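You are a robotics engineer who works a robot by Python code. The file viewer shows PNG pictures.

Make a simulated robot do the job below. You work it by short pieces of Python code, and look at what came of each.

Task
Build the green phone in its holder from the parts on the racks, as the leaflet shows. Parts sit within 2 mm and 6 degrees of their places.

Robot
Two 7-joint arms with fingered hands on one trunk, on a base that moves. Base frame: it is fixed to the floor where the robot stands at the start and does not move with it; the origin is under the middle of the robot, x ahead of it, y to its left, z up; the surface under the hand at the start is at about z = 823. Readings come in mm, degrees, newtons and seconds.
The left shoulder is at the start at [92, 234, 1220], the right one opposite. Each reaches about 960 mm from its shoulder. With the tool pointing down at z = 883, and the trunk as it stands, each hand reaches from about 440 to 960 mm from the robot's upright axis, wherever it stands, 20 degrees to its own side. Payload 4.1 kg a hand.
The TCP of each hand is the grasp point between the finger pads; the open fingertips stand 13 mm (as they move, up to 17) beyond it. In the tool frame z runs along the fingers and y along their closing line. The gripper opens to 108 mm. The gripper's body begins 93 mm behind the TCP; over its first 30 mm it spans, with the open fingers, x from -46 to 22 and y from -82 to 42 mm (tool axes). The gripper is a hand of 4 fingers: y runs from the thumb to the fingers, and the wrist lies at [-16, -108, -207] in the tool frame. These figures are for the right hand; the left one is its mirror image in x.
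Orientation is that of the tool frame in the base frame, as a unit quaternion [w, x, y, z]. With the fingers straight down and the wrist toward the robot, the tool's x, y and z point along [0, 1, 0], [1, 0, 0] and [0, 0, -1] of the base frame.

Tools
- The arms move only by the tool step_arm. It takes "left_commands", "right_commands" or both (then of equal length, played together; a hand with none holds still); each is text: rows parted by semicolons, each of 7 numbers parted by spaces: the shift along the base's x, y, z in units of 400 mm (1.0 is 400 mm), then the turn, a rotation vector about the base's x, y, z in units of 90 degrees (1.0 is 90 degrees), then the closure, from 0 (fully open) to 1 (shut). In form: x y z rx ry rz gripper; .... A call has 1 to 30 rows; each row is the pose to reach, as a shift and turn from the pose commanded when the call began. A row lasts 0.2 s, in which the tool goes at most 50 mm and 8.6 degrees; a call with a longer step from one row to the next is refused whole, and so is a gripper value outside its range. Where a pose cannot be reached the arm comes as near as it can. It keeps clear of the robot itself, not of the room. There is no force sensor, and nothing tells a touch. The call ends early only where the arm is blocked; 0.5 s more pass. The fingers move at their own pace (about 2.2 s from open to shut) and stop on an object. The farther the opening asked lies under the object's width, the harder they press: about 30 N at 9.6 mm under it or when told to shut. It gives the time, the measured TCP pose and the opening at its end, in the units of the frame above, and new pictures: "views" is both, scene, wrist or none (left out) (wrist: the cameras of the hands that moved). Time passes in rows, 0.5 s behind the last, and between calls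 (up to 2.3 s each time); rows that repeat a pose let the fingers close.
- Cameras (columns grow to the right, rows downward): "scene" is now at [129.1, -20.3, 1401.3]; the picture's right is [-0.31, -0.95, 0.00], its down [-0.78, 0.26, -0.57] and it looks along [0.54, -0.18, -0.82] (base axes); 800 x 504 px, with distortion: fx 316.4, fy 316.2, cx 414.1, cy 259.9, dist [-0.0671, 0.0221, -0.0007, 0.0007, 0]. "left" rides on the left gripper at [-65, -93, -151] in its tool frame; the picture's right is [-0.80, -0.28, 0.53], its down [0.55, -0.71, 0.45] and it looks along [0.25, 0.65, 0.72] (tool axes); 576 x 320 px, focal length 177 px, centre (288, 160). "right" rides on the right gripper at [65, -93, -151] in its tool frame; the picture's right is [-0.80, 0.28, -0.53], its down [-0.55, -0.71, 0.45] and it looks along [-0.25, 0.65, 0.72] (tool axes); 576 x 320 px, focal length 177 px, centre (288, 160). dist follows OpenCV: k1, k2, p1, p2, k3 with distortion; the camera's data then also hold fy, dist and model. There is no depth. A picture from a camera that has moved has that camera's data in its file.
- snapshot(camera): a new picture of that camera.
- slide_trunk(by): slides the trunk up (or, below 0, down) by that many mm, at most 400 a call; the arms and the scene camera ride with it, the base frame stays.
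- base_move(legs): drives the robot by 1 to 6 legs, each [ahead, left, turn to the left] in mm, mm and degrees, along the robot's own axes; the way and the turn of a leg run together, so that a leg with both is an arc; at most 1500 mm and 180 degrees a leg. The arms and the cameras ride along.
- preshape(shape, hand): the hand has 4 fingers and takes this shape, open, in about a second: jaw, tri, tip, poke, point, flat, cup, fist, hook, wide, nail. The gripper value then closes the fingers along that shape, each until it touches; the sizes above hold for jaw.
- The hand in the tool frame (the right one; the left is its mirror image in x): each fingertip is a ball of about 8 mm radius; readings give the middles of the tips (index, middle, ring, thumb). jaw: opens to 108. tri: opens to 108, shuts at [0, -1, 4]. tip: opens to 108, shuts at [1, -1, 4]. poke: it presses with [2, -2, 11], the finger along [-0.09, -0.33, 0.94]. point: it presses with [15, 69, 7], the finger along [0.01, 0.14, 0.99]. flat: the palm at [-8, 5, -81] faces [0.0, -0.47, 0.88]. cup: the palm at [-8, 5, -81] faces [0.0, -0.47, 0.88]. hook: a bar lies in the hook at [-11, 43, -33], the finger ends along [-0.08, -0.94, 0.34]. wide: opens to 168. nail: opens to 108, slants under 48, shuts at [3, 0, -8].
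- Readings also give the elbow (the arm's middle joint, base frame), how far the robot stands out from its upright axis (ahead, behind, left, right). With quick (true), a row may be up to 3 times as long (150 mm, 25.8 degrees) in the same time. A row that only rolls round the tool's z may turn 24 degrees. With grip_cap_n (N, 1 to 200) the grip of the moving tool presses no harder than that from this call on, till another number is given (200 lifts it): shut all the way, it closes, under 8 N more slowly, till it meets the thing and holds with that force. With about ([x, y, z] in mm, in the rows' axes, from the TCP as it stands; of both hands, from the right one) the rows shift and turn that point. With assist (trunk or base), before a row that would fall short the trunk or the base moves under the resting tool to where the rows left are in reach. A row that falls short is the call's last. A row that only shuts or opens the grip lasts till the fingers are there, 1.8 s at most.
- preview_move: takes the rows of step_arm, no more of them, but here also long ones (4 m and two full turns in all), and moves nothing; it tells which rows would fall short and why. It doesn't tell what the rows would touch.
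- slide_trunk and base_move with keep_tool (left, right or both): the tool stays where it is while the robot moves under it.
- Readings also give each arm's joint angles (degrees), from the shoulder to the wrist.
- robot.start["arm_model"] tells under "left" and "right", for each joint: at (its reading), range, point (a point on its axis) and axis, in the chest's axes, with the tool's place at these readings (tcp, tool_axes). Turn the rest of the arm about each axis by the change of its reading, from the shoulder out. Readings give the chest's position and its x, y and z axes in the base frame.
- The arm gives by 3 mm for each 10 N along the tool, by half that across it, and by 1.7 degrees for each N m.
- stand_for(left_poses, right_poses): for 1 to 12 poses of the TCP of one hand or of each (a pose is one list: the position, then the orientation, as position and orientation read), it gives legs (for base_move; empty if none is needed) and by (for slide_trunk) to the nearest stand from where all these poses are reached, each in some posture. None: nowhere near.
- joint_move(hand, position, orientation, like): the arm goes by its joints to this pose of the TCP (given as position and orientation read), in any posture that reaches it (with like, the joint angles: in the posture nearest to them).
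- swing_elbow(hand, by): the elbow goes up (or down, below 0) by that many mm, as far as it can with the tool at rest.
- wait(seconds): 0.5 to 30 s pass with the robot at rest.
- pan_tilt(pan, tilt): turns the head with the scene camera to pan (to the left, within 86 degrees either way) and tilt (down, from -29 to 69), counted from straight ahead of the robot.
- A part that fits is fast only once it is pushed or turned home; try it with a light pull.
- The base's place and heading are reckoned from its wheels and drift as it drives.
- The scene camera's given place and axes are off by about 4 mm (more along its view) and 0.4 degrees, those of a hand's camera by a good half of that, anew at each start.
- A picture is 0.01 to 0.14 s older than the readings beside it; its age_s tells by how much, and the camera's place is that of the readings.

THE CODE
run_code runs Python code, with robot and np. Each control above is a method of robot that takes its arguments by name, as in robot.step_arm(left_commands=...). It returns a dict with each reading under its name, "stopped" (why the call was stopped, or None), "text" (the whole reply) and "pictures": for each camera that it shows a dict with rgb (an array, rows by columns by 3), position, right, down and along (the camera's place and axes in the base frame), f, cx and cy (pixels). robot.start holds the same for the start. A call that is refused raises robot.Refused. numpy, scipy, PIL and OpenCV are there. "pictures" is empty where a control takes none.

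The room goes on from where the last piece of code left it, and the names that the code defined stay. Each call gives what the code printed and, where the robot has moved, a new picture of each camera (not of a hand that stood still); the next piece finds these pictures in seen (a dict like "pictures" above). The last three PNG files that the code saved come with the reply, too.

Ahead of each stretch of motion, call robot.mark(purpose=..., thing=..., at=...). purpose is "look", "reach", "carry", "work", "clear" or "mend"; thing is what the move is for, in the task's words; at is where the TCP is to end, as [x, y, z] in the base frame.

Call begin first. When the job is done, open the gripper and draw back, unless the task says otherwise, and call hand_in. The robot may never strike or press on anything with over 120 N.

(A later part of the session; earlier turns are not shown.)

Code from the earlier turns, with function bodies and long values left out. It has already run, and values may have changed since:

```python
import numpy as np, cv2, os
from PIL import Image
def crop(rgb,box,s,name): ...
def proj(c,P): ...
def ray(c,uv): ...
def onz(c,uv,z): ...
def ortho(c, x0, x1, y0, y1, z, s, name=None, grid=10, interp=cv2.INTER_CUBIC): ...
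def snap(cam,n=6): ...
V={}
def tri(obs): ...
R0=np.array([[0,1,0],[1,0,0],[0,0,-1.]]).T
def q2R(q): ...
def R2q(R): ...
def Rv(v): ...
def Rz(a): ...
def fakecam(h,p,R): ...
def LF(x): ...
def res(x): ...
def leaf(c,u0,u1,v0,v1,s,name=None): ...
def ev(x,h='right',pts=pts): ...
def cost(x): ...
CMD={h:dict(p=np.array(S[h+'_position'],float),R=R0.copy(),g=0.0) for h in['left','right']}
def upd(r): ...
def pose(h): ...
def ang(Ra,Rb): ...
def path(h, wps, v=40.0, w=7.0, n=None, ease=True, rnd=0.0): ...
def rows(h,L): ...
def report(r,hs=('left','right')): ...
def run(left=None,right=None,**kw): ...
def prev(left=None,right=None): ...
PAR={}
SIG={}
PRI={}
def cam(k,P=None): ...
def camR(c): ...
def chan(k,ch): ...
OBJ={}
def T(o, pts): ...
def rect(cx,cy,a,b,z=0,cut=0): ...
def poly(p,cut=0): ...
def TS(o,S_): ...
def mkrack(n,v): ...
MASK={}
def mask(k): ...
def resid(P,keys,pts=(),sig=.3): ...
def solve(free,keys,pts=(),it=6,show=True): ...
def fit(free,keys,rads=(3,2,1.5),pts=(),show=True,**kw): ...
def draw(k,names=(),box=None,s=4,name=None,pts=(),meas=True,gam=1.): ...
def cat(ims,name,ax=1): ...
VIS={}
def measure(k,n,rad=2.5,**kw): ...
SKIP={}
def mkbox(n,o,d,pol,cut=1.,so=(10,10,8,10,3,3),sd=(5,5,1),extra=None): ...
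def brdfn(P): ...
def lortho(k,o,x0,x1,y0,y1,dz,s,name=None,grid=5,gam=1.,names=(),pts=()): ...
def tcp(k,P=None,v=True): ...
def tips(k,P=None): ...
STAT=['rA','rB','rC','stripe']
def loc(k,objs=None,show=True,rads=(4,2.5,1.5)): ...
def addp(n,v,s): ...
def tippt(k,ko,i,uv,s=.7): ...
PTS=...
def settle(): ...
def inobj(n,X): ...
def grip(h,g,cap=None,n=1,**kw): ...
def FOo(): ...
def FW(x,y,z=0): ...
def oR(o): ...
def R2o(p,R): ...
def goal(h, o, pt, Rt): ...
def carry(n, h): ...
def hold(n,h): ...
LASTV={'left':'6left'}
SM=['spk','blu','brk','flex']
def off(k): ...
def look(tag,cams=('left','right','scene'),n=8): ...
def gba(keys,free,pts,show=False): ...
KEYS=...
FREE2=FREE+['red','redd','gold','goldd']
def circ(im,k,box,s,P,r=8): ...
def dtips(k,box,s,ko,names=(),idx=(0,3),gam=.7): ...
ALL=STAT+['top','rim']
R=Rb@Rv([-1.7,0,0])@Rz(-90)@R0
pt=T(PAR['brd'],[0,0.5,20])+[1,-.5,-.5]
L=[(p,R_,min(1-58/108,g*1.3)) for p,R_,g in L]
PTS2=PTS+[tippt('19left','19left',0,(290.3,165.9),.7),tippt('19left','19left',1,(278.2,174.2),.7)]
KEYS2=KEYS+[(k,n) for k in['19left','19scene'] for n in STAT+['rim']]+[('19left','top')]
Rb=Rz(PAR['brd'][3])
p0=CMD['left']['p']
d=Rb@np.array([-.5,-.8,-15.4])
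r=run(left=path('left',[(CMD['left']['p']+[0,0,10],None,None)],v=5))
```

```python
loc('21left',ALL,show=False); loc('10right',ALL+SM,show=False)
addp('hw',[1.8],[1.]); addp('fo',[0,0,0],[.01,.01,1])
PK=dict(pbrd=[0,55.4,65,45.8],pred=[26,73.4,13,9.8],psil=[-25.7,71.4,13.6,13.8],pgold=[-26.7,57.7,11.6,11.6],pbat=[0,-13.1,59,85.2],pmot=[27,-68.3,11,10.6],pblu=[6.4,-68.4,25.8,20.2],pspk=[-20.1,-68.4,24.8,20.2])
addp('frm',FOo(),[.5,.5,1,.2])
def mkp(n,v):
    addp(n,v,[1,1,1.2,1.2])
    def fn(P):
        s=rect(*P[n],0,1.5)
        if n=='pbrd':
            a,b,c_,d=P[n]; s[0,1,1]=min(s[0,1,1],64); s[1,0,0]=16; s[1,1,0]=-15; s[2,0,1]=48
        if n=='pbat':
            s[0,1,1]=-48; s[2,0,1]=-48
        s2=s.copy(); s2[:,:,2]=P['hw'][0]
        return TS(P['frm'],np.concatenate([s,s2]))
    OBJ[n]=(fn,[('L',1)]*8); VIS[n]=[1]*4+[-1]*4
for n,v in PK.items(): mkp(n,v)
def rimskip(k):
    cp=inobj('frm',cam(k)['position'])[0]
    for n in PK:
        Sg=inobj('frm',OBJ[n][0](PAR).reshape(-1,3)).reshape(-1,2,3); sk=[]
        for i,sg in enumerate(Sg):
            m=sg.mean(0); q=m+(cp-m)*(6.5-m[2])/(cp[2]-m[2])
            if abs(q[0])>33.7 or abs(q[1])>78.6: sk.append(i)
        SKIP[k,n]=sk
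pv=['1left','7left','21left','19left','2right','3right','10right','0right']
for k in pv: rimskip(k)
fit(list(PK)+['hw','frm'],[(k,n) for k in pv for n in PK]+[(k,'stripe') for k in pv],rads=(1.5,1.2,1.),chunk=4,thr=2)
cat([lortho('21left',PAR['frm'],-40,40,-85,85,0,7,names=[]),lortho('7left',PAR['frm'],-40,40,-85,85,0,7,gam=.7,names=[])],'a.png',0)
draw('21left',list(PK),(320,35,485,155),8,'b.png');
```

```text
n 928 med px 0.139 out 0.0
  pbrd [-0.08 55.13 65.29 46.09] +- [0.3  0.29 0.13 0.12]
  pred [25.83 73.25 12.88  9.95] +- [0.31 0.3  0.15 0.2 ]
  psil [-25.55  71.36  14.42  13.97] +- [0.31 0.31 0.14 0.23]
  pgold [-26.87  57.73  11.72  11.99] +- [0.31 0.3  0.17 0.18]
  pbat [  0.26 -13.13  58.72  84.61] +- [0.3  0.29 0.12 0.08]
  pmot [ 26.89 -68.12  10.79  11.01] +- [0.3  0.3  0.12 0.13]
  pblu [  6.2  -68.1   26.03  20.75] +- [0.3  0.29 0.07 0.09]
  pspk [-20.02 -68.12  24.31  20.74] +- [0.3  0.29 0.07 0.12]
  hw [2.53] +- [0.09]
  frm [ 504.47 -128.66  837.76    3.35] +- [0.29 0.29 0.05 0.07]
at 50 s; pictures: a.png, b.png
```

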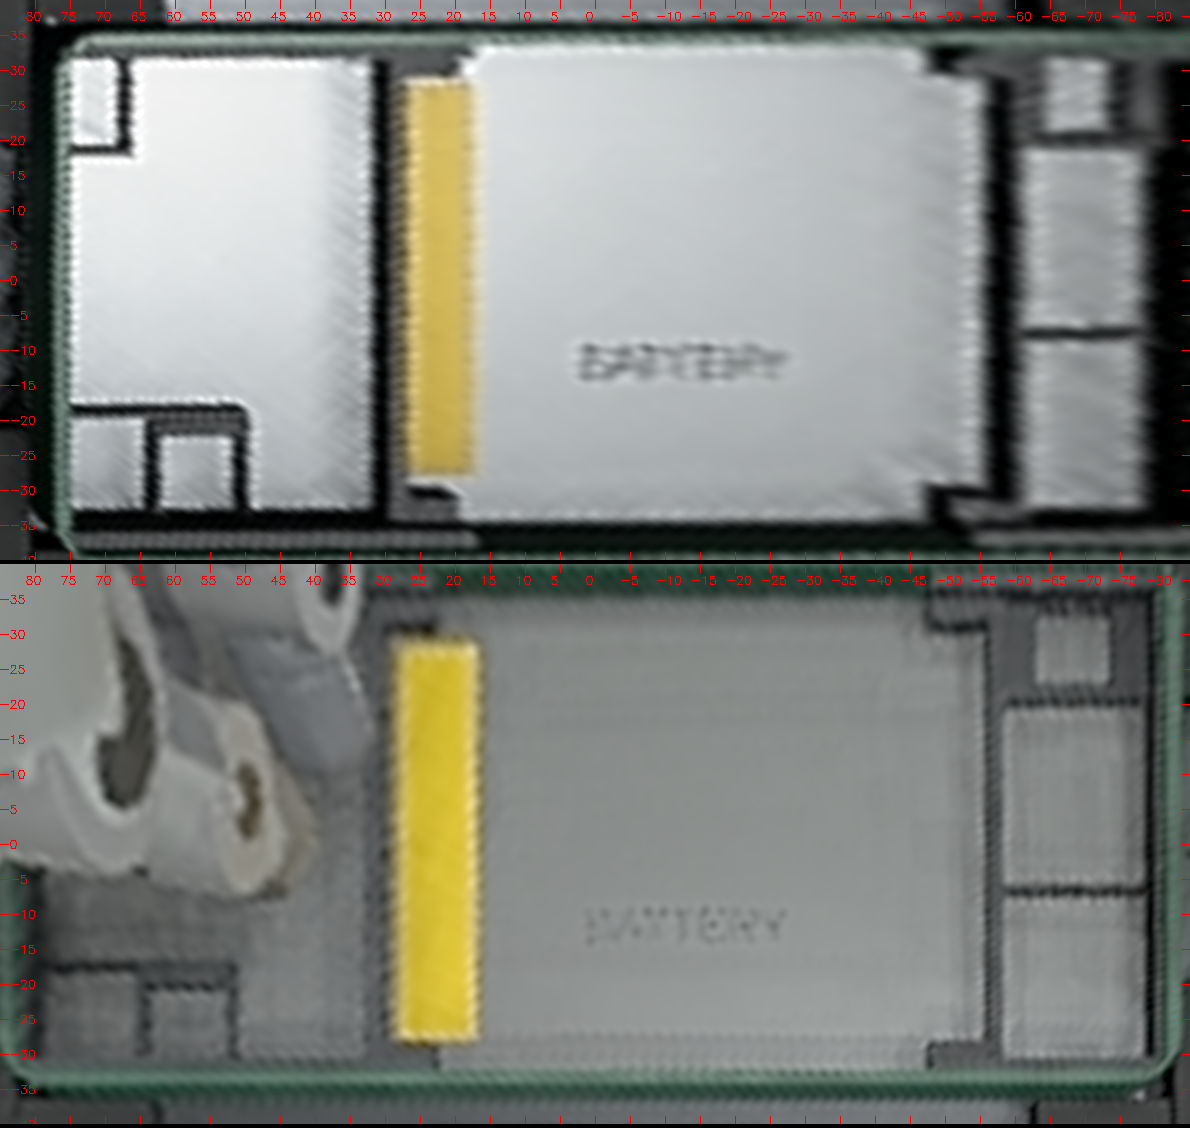

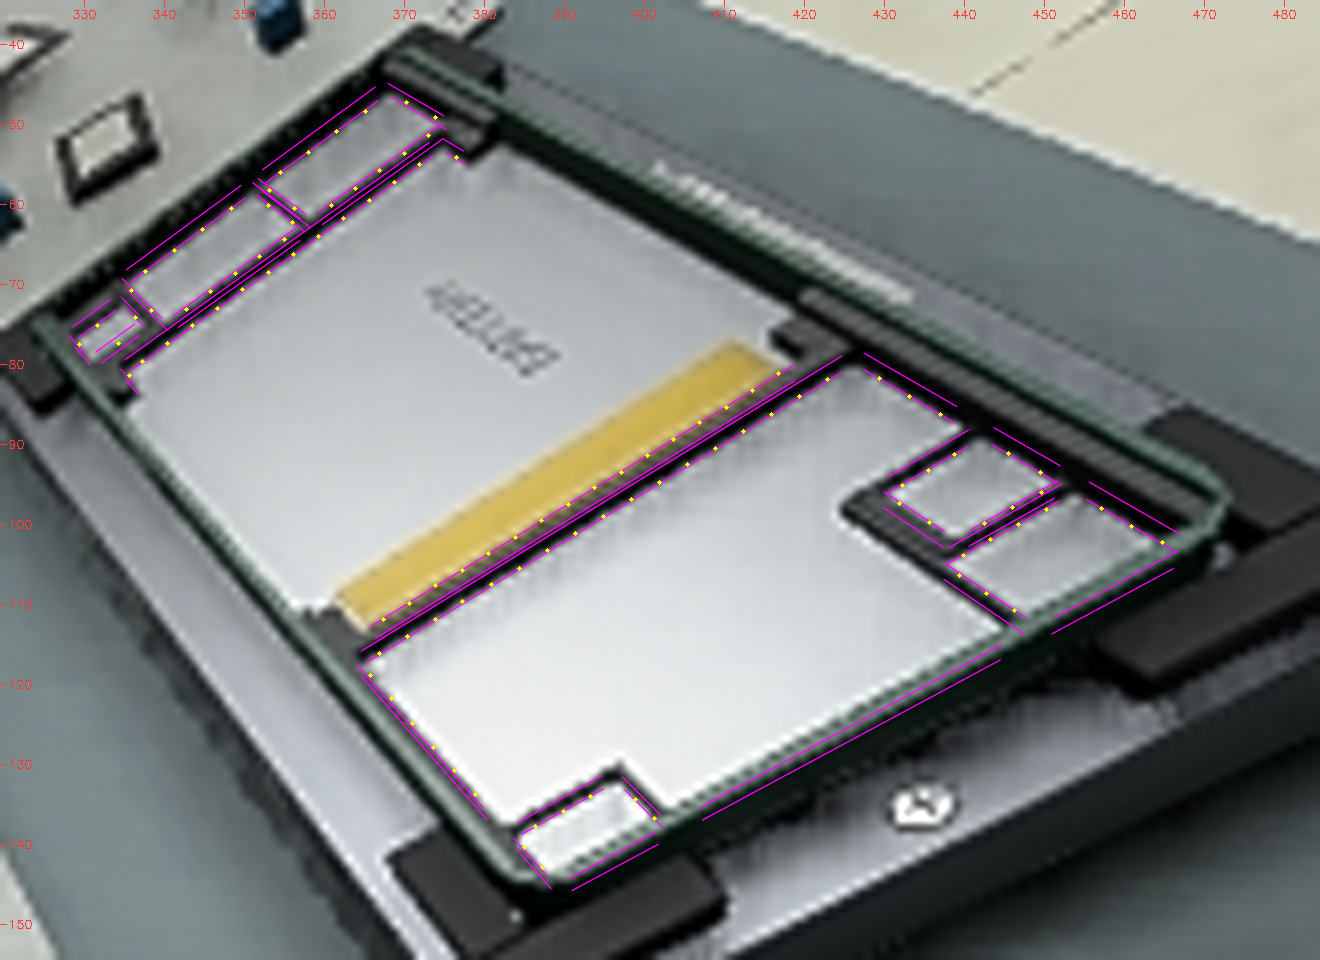

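```python
def FW(x,y,z=0): return T(PAR['frm'],[x,y,z])
def FR(rx=0,ry=0,rz=0): return Rz(PAR['frm'][3])@Rv([rx,ry,0])@Rz(rz)
def inF(n):
    o=PAR[n]; R=FR().T@oR(o); return np.round(R2o(inobj('frm',o[:3])[0],R),2)
def tipmask(k,idx=(0,1,3),r=8.5):
    c=cam(k); out=[]
    for p in tips(k)[list(idx)]:
        uv=proj(c,p)[0]; rr=r*c['f']/((p-c['position'])@c['along']); t=np.linspace(0,2*np.pi,16); out.append(np.c_[uv[0]+rr*np.cos(t),uv[1]+rr*np.sin(t)])
    return out
MTRI=[[(0,120),(110,165),(215,108),(245,110),(285,150),(298,166),(277,180),(282,203),(291,214),(305,214),(311,225),(307,240),(280,245),(250,240),(215,212),(150,280),(150,320),(0,320)]]
MASK['21left']=MTRI+tipmask('21left'); PRI['brd']=PAR['brd'].copy()
fit(['brd'],[('21left','brd'),('21scene','brd')][:1],rads=(1.5,1.2),chunk=4)
LASTV['left']='21left'; hold('brd','left')
pg,Rg=goal('left',PAR['brd'],FW(0,55.15,17),FR(5)); print(pg)
robot.mark(purpose='carry',thing='main board',at=list(pg-[0,0,8]))
p0=CMD['left']['p']
r=run(left=path('left',[(p0+[-8,-2,16],None,None,12),(pg+[18,4,6],Rg,None,20),(pg,Rg,None,10)],rnd=.6))
carry('brd','left'); look('22'); MASK['22left']=MTRI+tipmask('22left')
def locF(k,objs,pk=(),show=True):
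    cam(k); rimskip(k); fit(['v_'+k],[(k,n) for n in objs],rads=(4,2),show=False,thr=2.5)
    rimskip(k); fit(['v_'+k],[(k,n) for n in list(objs)+list(pk)],rads=(1.3,),show=show,thr=2.5)
locF('22left',ALL,['pbat','pmot','pblu','pspk'])
fit(['brd'],[('22left','brd')],rads=(2.5,1.5,1.2),chunk=4); print(inF('brd'),off('22left'))
draw('22left',['brd','rim','pbrd','psil','pgold','stripe'],(255,100,375,260),7,'a.png');
```

```text
n 36 med px 0.101 out 0.03
  brd [633.85 -40.1  844.78   8.26   1.36  -0.31] +- [0.36 0.59 0.87 0.51 0.9  0.89]
[503.18279919 -75.60696812 857.48468171]
left p [500.6 -77.4 858.8] err [-2.6 -1.8  1.3] rot err [ 0.01  0.5  -0.28] open 41.3 tips [[-9.2, 27.5, 3.9], [10.2, 27.4, 4.5], [28.4, -4.6, -71.3], [1.3, -29.8, 2.2]] 
   q [77.1, 36.3, -91.2, 116.0, 66.7, -38.8, 13.7] elbow [455.0, 350.9, 1164.8]
t 53.1 chest [10.6, 1.5, 1203.1] base [-3.6, 2.1, -0.1]
n 114 med px 0.087 out 0.02
  v_22left [-1.12  0.62  1.14  0.27 -0.17 -0.05] +- [0.28 0.14 0.14 0.03 0.06 0.03]
n 34 med px 0.103 out 0.06
  brd [500.85 -73.45 853.54   2.62   4.23   0.67] +- [0.33 0.58 0.95 0.51 0.96 0.96]
[-0.39 55.32 15.79 -0.73  4.23  0.67] [-1.07993335  0.62497727  0.05329251]
at 53 s; pictures: scene, left, a.png
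```

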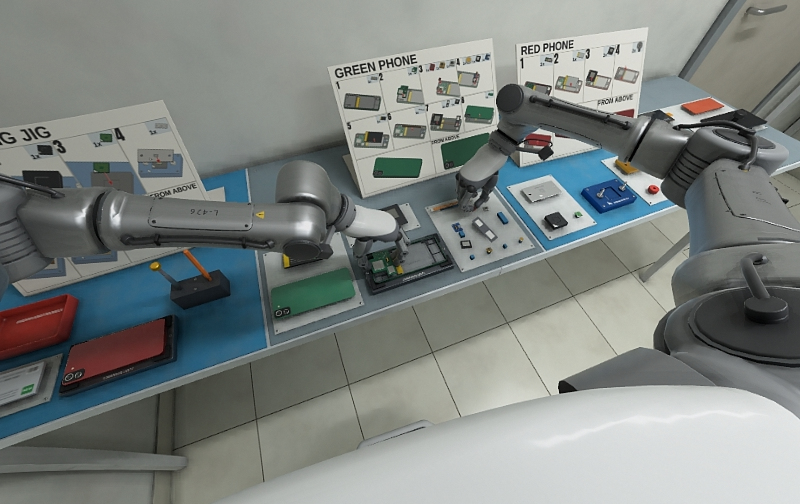

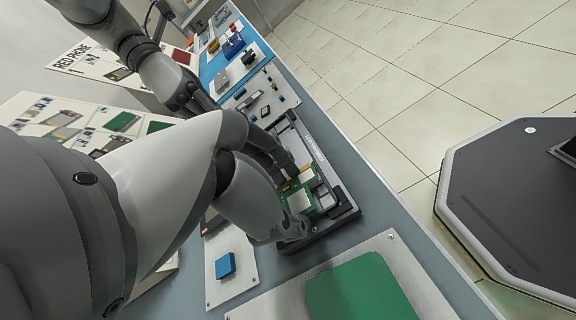

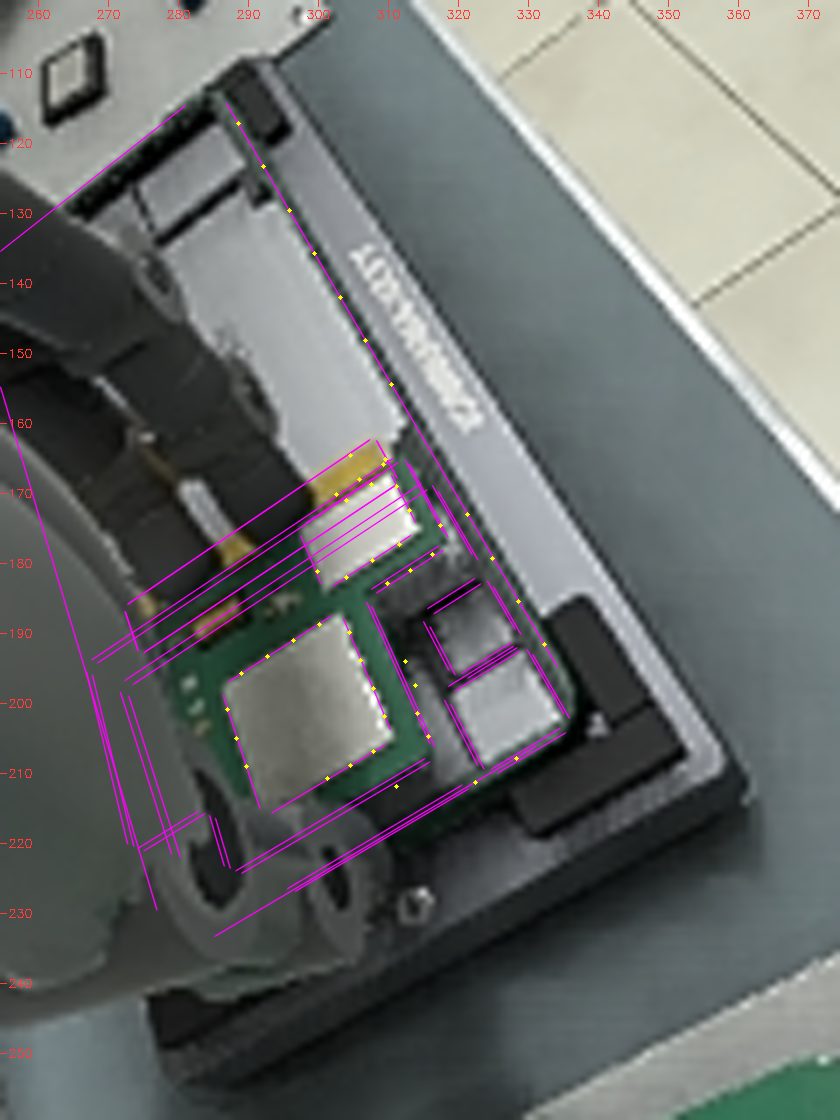

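```python
def transport(o,k0,k1):
    a,b=cam(k0),cam(k1); dR=b['R_'].T@a['R_']; return R2o(b['position']+dR@(o[:3]-a['position']),dR@oR(o))
def setprior(n,o,s): PAR[n]=np.array(o,float); PRI[n]=PAR[n].copy(); SIG[n]=np.array(s,float)
def objmask(k,n,grow=1.5):
    uv=proj(cam(k),OBJ[n][0](PAR).reshape(-1,3)); h=cv2.convexHull(uv.astype(np.float32))[:,0]; c_=h.mean(0); d=h-c_; return [c_+d*(1+grow/np.linalg.norm(d,axis=1))[:,None]]
MASK['20left']=MTRI+tipmask('20left'); loc('20left',ALL,show=False)
setprior('brd',[634.5,-40.9,833.6,7.2,0,0],[2,2,.15,3,.3,.3]); fit(['brd'],[('20left','brd')],rads=(1.5,1.2),chunk=4); B20=PAR['brd'].copy()
base=MTRI+tipmask('22left')
MASK['22left']=base+[[(274,186),(311,163),(319,177),(308,186),(317,208),(288,225),(270,220)]]
locF('22left',ALL,['pbat','pmot','pblu','pspk','psil','pgold'])
MASK['22left']=base
setprior('brd',transport(B20,'20left','22left'),[.3,.3,.3,.7,.7,.7]); print(inF('brd'))
fit(['brd'],[('22left','brd')],rads=(1.2,),chunk=4); print(inF('brd'))
MASK['22scene']=[[(0,150),(330,155),(405,205),(412,245),(400,252),(392,240),(368,242),(368,262),(350,262),(0,280)],[(450,150),(800,60),(800,260),(510,200),(455,215)]]
loc('22scene',['rA','rC','rim'],show=False)
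cat([draw('22left',['brd','psil','pgold'],(280,155,345,230),10,meas=False),draw('22scene',['brd','rim'],(355,235,415,290),12,meas=False,gam=.7)],'a.png');
```

```text
n 36 med px 0.11 out 0.0
  brd [634.33 -41.02 833.61   7.15   0.01  -0.02] +- [0.1  0.15 0.15 0.32 0.27 0.28]
n 120 med px 0.096 out 0.02
  v_22left [-1.23  0.58  1.08  0.27 -0.19 -0.04] +- [0.27 0.14 0.14 0.03 0.06 0.03]
[-0.22 54.48 14.98 -1.18  4.06  0.55]
n 32 med px 0.111 out 0.0
  brd [501.15 -74.04 852.7    2.36   3.76   0.58] +- [0.12 0.16 0.25 0.36 0.48 0.55]
[-0.12 54.71 14.95 -0.99  3.76  0.58]
at 53 s; pictures: a.png
```

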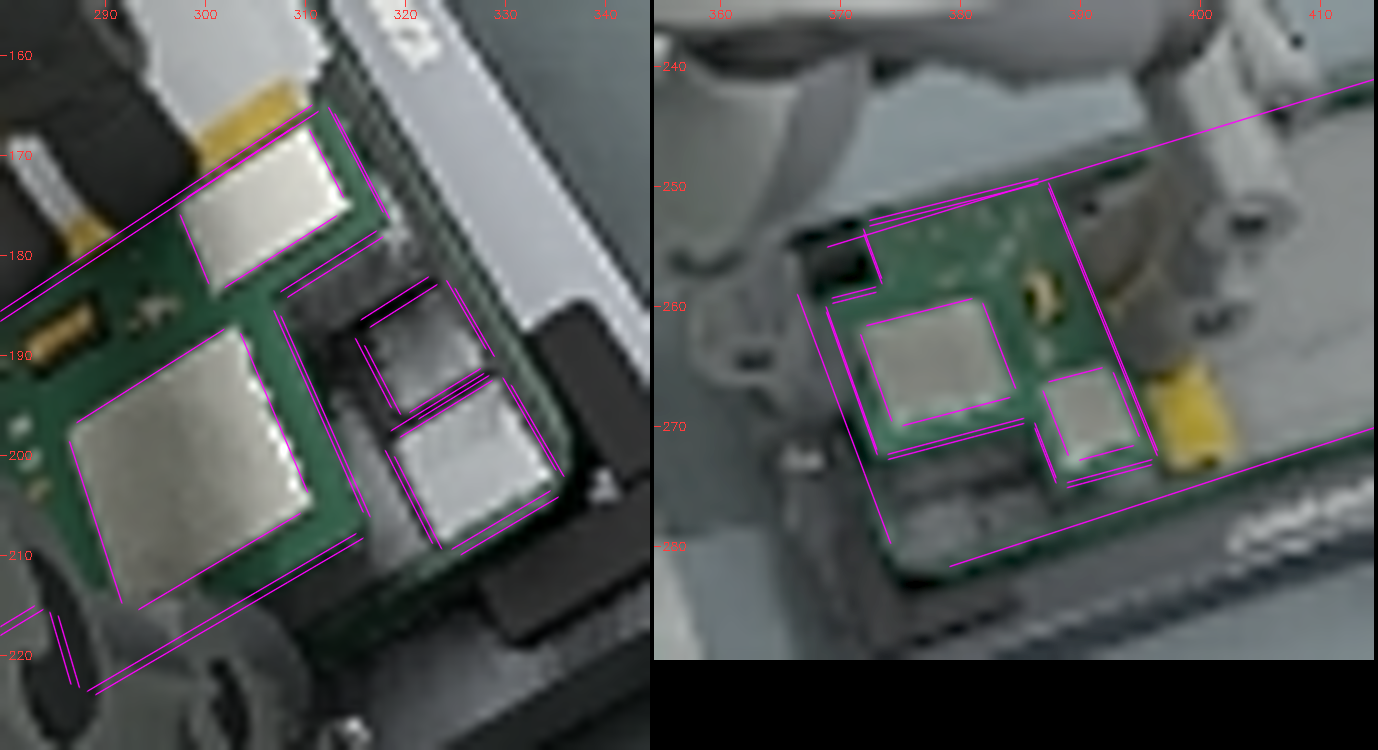

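```python
def mv(h,n,pt,Rt,v=3,**kw):
    pg,Rg=goal(h,PAR[n],pt,Rt); return run(**{h:path(h,[(pg,Rg,None)],v=v,**kw)})
LASTV['left']='22left'; B22=PAR['brd'].copy()
mv('left','brd',FW(0,55.15,10.3),FR(5))
def chk_brd(tag,k0,B0):
    look(tag,('left',)); k=tag+'left'; base=MTRI+tipmask(k); MASK[k]=base+[[(274,186),(311,163),(319,177),(308,186),(317,208),(288,225),(270,220)]]
    locF(k,ALL,['pbat','pmot','pblu','pspk','psil','pgold'],show=False); MASK[k]=base
    setprior('brd',transport(B0,k0,k),[.3,.3,.3,.7,.7,.7]); print(inF('brd'))
    fit(['brd'],[(k,'brd')],rads=(1.2,),chunk=4,show=False); print(inF('brd'),off(k))
    draw(k,['brd','psil','pgold'],(280,155,345,230),10,'a.png',meas=False)
chk_brd('23','22left',B22)
```

```text
left p [501.7 -76.1 856.6] err [-1.6 -0.8  3.8] rot err [-0.42 -0.02 -0.23] open 40.9 tips [[-9.2, 27.5, 3.9], [9.0, 26.6, 3.2], [28.4, -4.6, -71.3], [1.3, -29.8, 2.2]] 
   q [76.7, 35.9, -91.3, 116.1, 63.9, -40.2, 16.1] elbow [454.4, 346.6, 1163.6]
t 54.0 chest [10.2, 1.6, 1203.2] base [-3.6, 2.1, -0.1]
[ 0.79 54.85 12.29  0.01  4.63 -0.34]
[ 0.75 55.22 12.18 -0.18  4.23 -0.87] [-0.30943827  0.3966773   2.13851015]
at 54 s; pictures: scene, a.png
```

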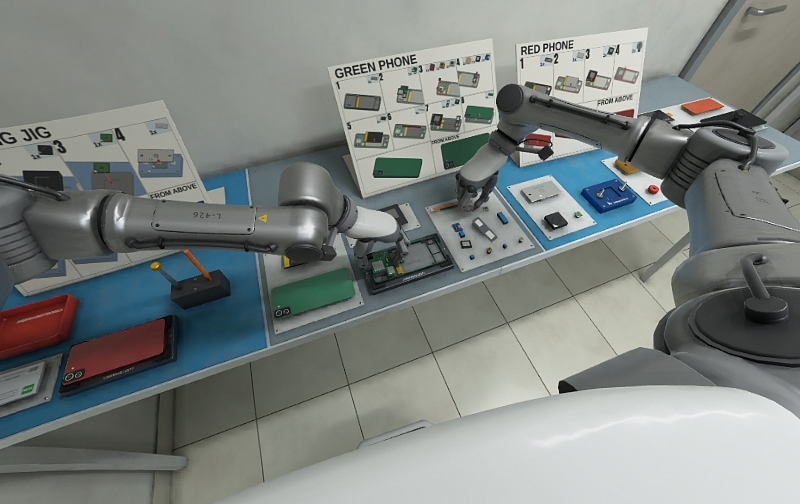

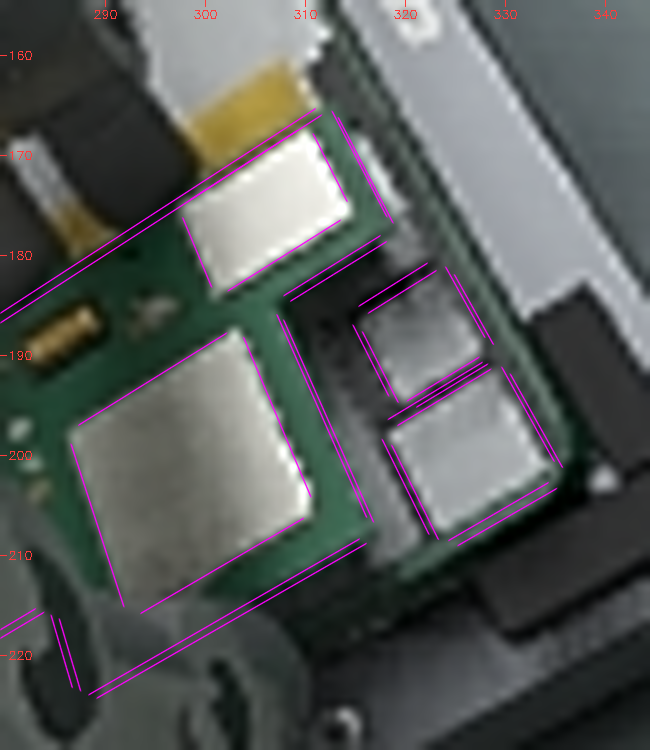

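```python
B23=PAR['brd'].copy()
r=run(left=[(CMD['left']['p']+FR()@[-.55,0,2.2],CMD['left']['R'],1.)]*2)
chk_brd('24','23left',B23)
```

```text
left p [501.1 -75.3 855.1] err [-1.6 -0.   0.1] rot err [-0.31 -0.02 -0.12] open 41.3 tips [[-9.2, 27.5, 3.9], [9.2, 27.6, 3.8], [28.4, -4.6, -71.3], [1.3, -29.8, 2.2]] 
   q [76.8, 35.8, -91.3, 116.2, 64.0, -40.5, 16.3] elbow [453.4, 350.0, 1163.6]
t 54.9 chest [10.6, 1.4, 1203.1] base [-3.6, 2.1, -0.1]
[-0.05 55.06 12.6  -0.17  4.47 -0.65]
[ 0.05 54.8  12.75  0.15  4.49 -0.61] [-0.53567908  0.1969513   0.34879924]
at 55 s; pictures: scene, a.png
```

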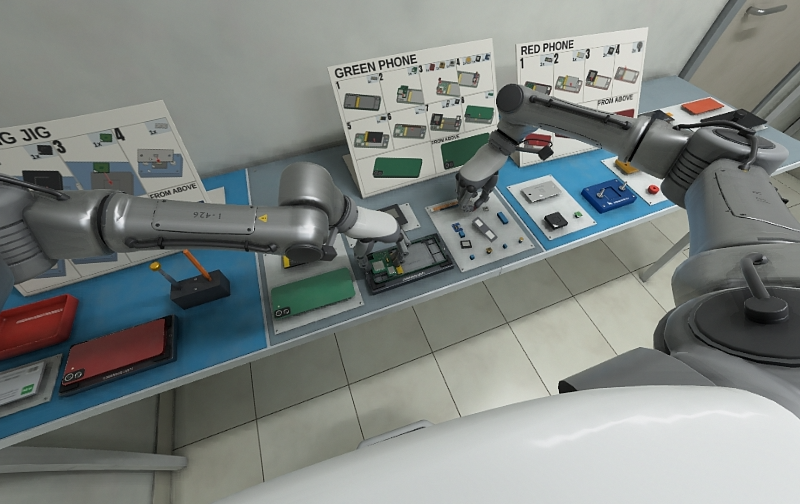

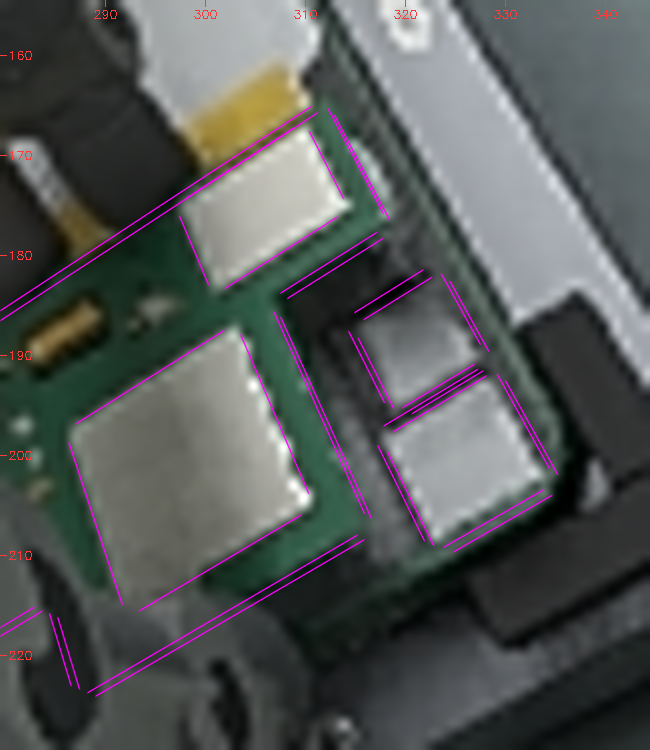

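```python
r=grip('left',1-52/108)
look('25'); k='25left'; MASK[k]=MTRI+tipmask(k); locF(k,ALL,['pbat','pmot','pblu','pspk','psil','pgold'],show=False)
setprior('brd',np.r_[FW(0,55.15,1.5),PAR['frm'][3],0,0],[2,2,2,3,5,5]); fit(['brd'],[(k,'brd')],rads=(2.5,1.5,1.2),chunk=4); print(inF('brd'))
MASK['25scene']=MASK['22scene']; loc('25scene',['rA','rC','rim'],show=False)
cat([draw(k,['brd'],(275,155,345,235),9,meas=False,gam=.8),draw(k,[],(275,155,345,235),9,meas=False,gam=.8)],'a.png');
```

```text
left p [501.2 -74.9 855.3] err [-1.5  0.4  0.3] rot err [-0.31  0.1  -0.23] open 51.5 tips [[-8.9, 32.5, 4.1], [7.8, 32.8, 3.7], [26.7, -7.5, -61.1], [3.2, -34.4, 2.8]] 
   q [76.8, 35.9, -91.3, 116.2, 64.0, -40.5, 16.3] elbow [453.4, 350.0, 1163.6]
t 56.4 chest [10.6, 1.4, 1203.1] base [-3.6, 2.1, -0.1]
n 31 med px 0.133 out 0.0
  brd [500.98 -72.71 839.77   5.54   1.82  -2.52] +- [0.37 0.58 1.1  0.56 1.24 1.31]
[-0.22 56.06  2.02  2.2   1.82 -2.52]
at 56 s; pictures: scene, left, a.png
```

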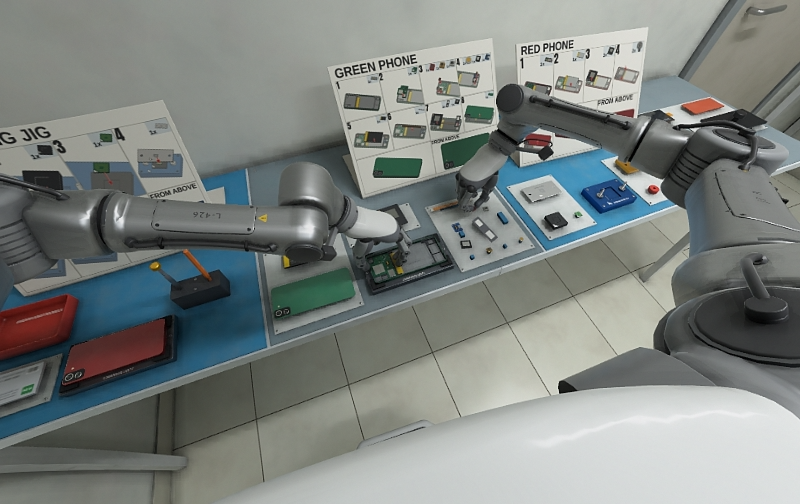

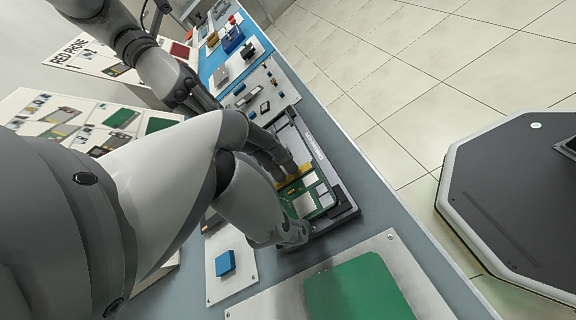

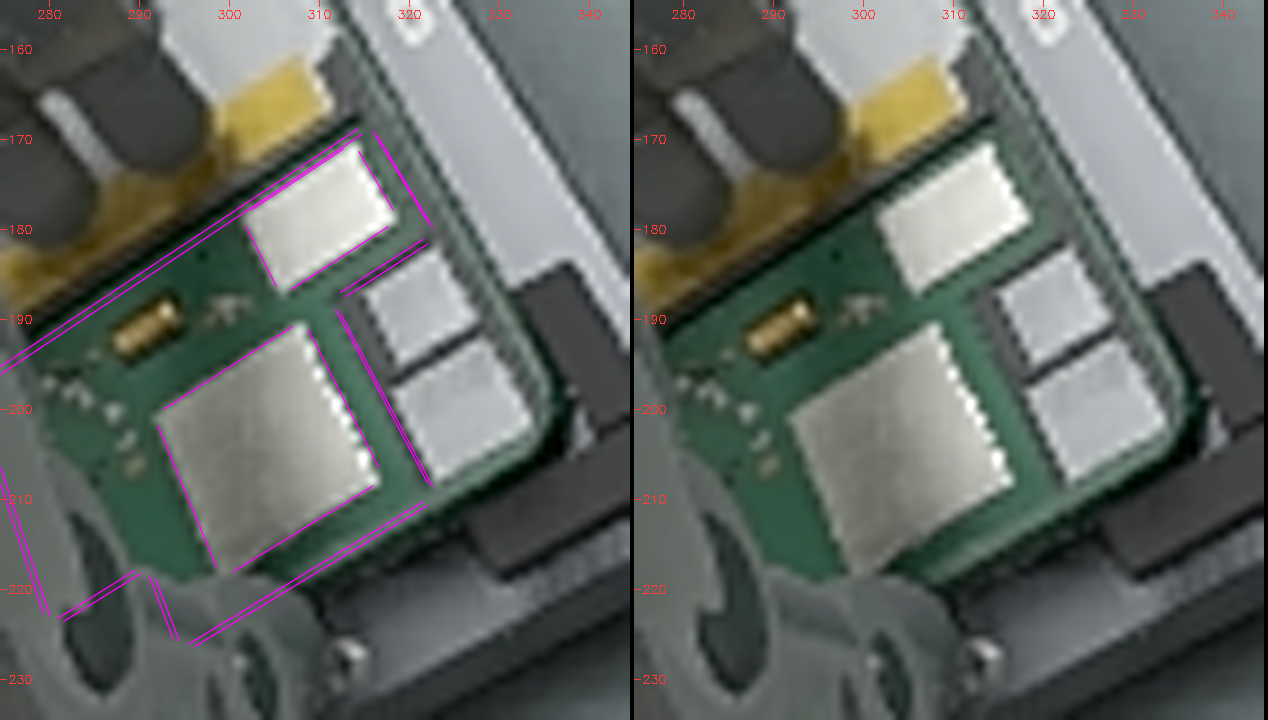

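```python
for kk in['25left','25scene']: SKIP[kk,'brd']=list(range(16))
setprior('brd',np.r_[FW(0,55.15,1.5),PAR['frm'][3],0,0],[2,2,2,3,5,5]); fit(['brd'],[('25left','brd'),('25scene','brd')],rads=(1.5,1.2),chunk=3); print(inF('brd'))
cat([lortho('25left',PAR['frm'],-40,40,20,88,2.5,9,gam=.8),lortho('25scene',PAR['frm'],-40,40,20,88,2.5,9,gam=.7)],'a.png');
```

```text
n 53 med px 0.045 out 0.0
  brd [501.5  -73.36 838.62   4.58   1.17  -1.12] +- [0.18 0.23 0.44 0.47 0.91 0.95]
[ 0.26 55.38  0.87  1.24  1.17 -1.12]
at 56 s; pictures: a.png
```

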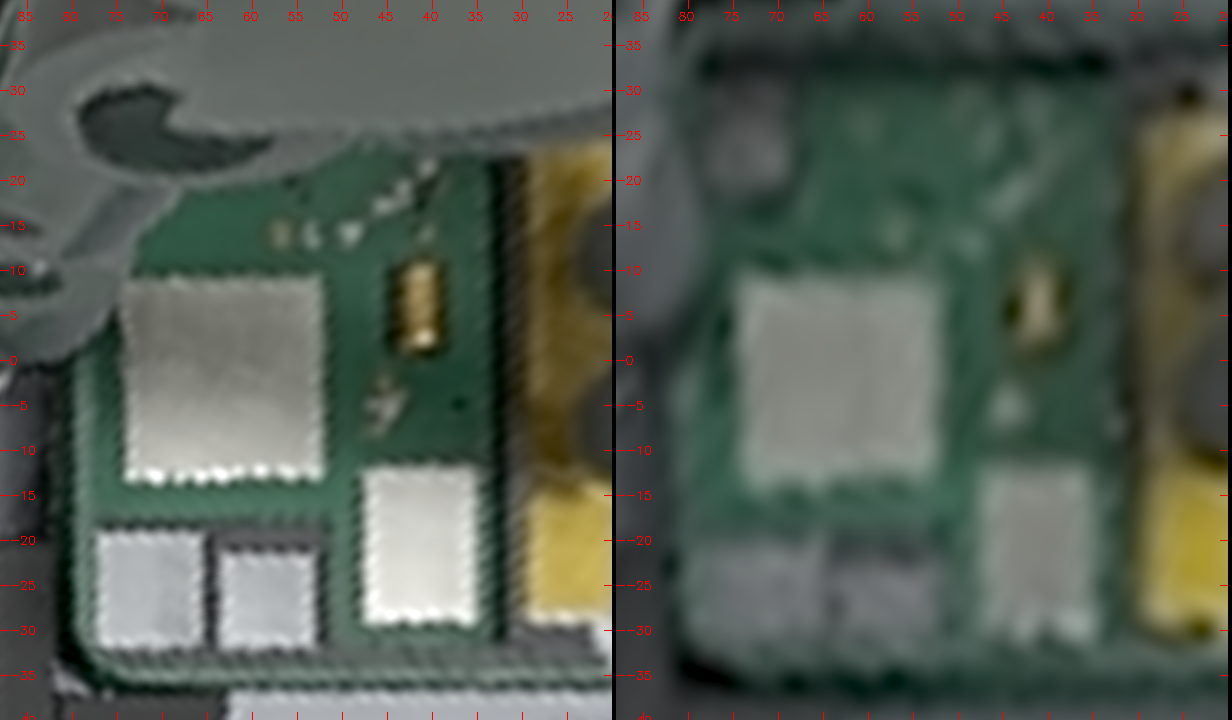

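```python
robot.mark(purpose='work',thing='main board (press home)',at=list(FW(0,54,14)))
o=off('25left'); R=FR(-1.5)@Rz(-90)@R0; g=1-8/108
top=FW(0,54,23)-o
L=path('left',[(top,R,None,3)],n=3,ease=False); L=[L[0]]+[(p,R_,g) for p,R_,_ in L[1:]]; L+=[L[-1]]*3
bot=FW(0,54,11)-o
L+=[(top+(bot-top)*t,R,g) for t in(.25,.5,.7,.85,1,1)]
r=run(left=L)
look('26',('left',),6); k='26left'; MASK[k]=MTRI+tipmask(k); locF(k,ALL,['pbat','pmot','pblu','pspk','psil','pgold'],show=False)
print(off(k),inobj('frm',tips(k)).round(1))
draw(k,['brd'],(275,155,345,235),9,'a.png',meas=False,gam=.8);
```

```text
left p [500.3 -75.7 855.2] err [-1.4 -0.4  6.9] rot err [ 0.13 -0.18 -0.14] open 8.9 tips [[-8.8, 11.4, 3.9], [9.0, 12.1, 3.9], [27.4, -7.7, -59.7], [0.0, -11.5, 3.5]] 
   q [73.7, 37.3, -90.1, 116.9, 61.0, -37.4, 16.0] elbow [448.2, 361.9, 1149.1]
t 59.3 chest [8.6, 1.0, 1200.8] base [-3.6, 2.1, -0.1]
[-0.26536146  0.10462175  5.94472774] [[-8.8 42.1 12.8]
 [ 9.  41.4 12.8]
 [27.5 62.4 76. ]
 [ 0.1 65.  12.8]]
at 59 s; pictures: scene, left, a.png
```

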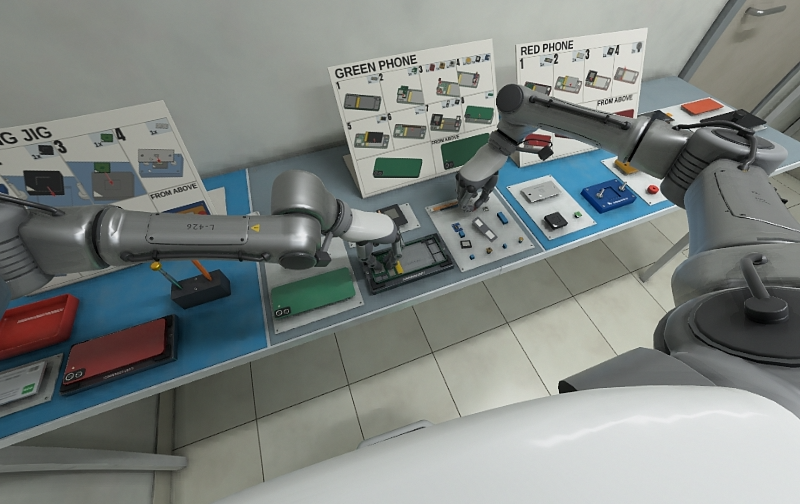

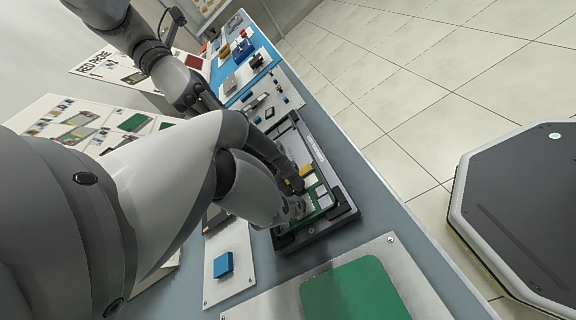

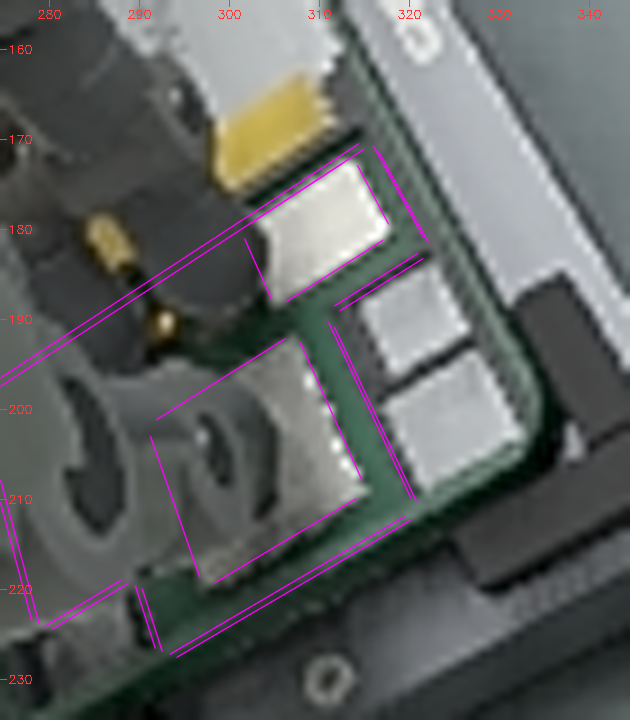

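```python
def intool(o,k):
    p,R=tcp(k); return R.T@(o[:3]-p),R.T@oR(o)
def fromtool(t,Rr,k):
    p,R=tcp(k); return R2o(p+R@t,R@Rr)
for k in['9right','10right']: loc(k,ALL+SM,show=False)
for k in['9left','10left']: loc(k,ALL+SM,show=False)
RED0=PAR['red'].copy(); t,Rr=intool(RED0,'9right'); print(t)
t[1]=-.3
setprior('red',fromtool(t,Rr,'10right'),[1,1,1,5,6,6]); 
def cp(n,k,x,y,z,uv,s=.4): return (k,(lambda P:T(P[n],[x*P[n+'d'][0]/2,y*P[n+'d'][1]/2,-z*P[n+'d'][2]])),np.array(uv,float),s)
cat([draw('10left',['red'],(458,14,488,42),22,gam=.7,meas=False),draw('10right',['red'],(272,182,296,204),28,gam=.7,meas=False)],'a.png');
cat([draw('10left',[],(458,14,488,42),22,gam=.7,meas=False),draw('25right',[],(272,182,296,204),28,gam=.7,meas=False)],'b.png');
```

```text
[ 1.60376629 -0.83751104 -2.29235042]
at 59 s; pictures: a.png, b.png
```

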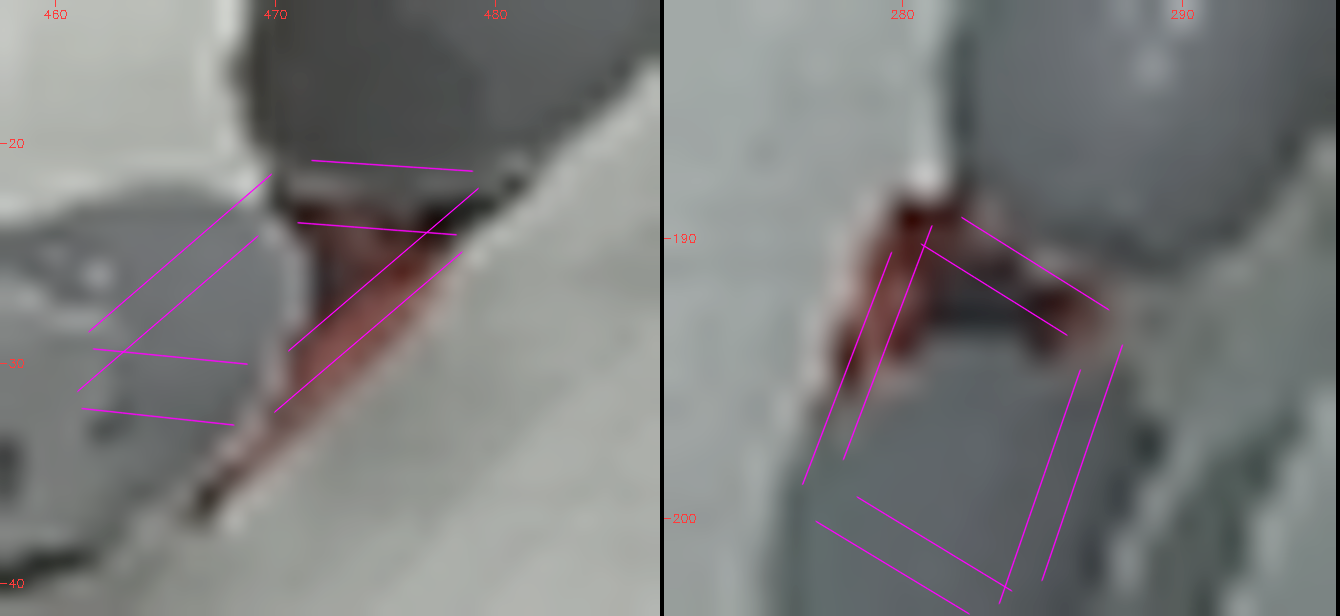

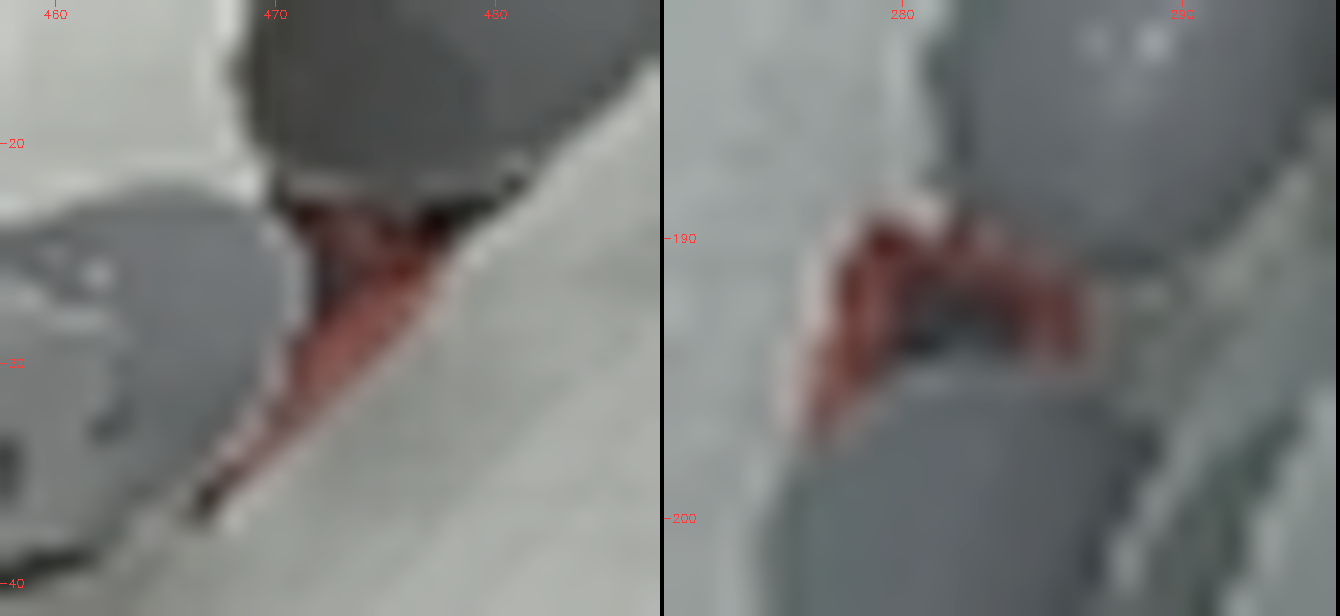

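```python
robot.mark(purpose='clear',thing='main board',at=[645,92,872])
p0=CMD['left']['p']
Ll=path('left',[(p0+[0,0,24],None,None,14),([560,10,888],Rz(-62)@R0,1-40/108,32),([645,92,874],Rz(-30)@R0,1-72/108,32)],rnd=.6)
r=run(left=Ll)
Rr_=FR(0,-8)@R0; pt=FW(25.8,73.2,18)-Rr_@[2.2,0,0]+[1.5,1,0]
robot.mark(purpose='carry',thing='red part (step 3)',at=list(pt-[0,0,11]))
p0=CMD['right']['p']
Lr=path('right',[(p0+[-4,12,24],Rz(98)@R0,None,14),(pt+[3,-25,16],FR(0,-7,6)@R0,None,26),(pt,Rr_,None,10)],w=7.5,rnd=.7)
prev(right=Lr)
r=run(right=Lr); look('27')
```

```text
left p [642.5  91.2 873.7] err [-2.5 -0.8 -0.3] rot err [-0.16  0.04  0.26] open 66.7 tips [[-8.6, 41.6, 4.6], [9.4, 41.7, 4.2], [27.4, -7.7, -59.7], [4.4, -42.4, 3.0]] 
   q [62.5, 50.7, -78.4, 113.8, 39.0, -55.7, 60.0] elbow [390.9, 457.4, 1128.0]
t 62.2 chest [10.6, 2.7, 1203.3] base [-3.6, 2.1, -0.1]
every row is in reach
right fingertips at the last pose, as now bent (base frame): [[535.0, -53.0, 864.0], [514.0, -66.0, 913.0], [511.0, -84.0, 920.0], [513.0, -55.0, 862.0]]
right p [525.  -56.9 855.4] err [-2.6 -1.6 -0.4] rot err [-0.25  0.2   0.21] open 0.0 tips [[3.2, 5.8, -7.2], [-9.3, -3.8, -56.2], [-26.9, -6.9, -63.6], [2.1, -7.0, -8.9]] 
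   q [32.2, 30.1, -62.8, 128.6, -0.8, -97.6, 72.4] elbow [294.6, -383.1, 924.6]
t 66.5 chest [8.5, 3.0, 1202.1] base [-3.6, 2.1, -0.1]
at 67 s; pictures: scene, right, left
```

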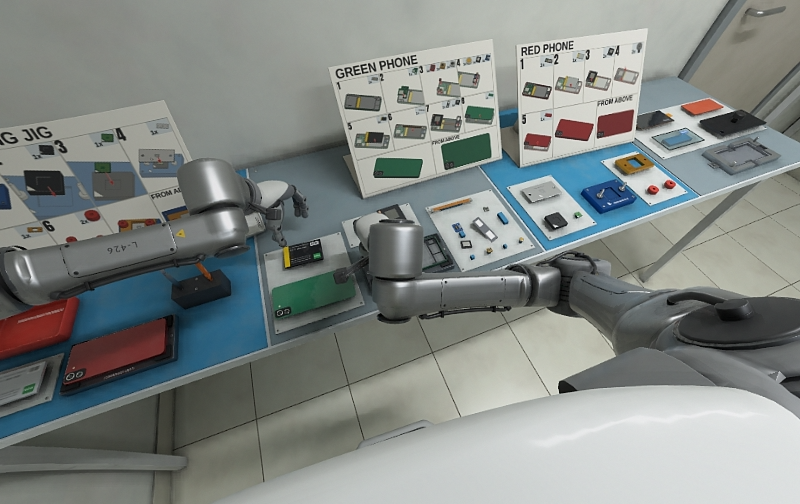

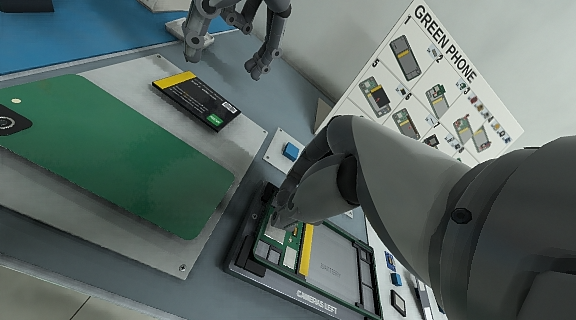

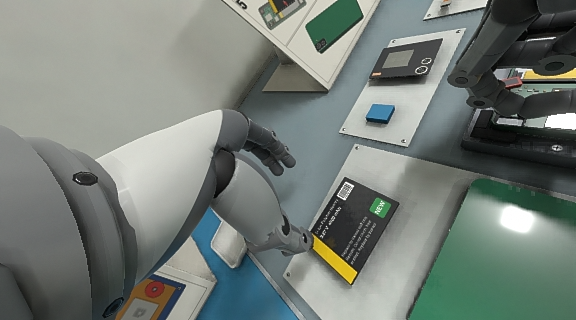

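```python
print(V['25right']['st']['right_fingertips'],V['25right']['st']['right_opening'],V['19right']['st']['right_fingertips'])
draw('27left',[],(450,40,576,170),8,'a.png',gam=.7); draw('27right',[],(240,160,340,290),8,'b.png',gam=.7); draw('27scene',[],(380,185,540,290),8,'c.png');
```

```text
[[2.3, 10.8, -6.6], [-8.7, -4.1, -57.7], [-27.7, -7.3, -66.0], [1.5, -11.1, -8.8]] 5.7 [[3.3, 10.7, -7.1], [-8.7, -4.1, -57.7], [-27.7, -7.3, -66.0], [1.8, -10.8, -8.8]]
at 67 s; pictures: a.png, b.png, c.png
```

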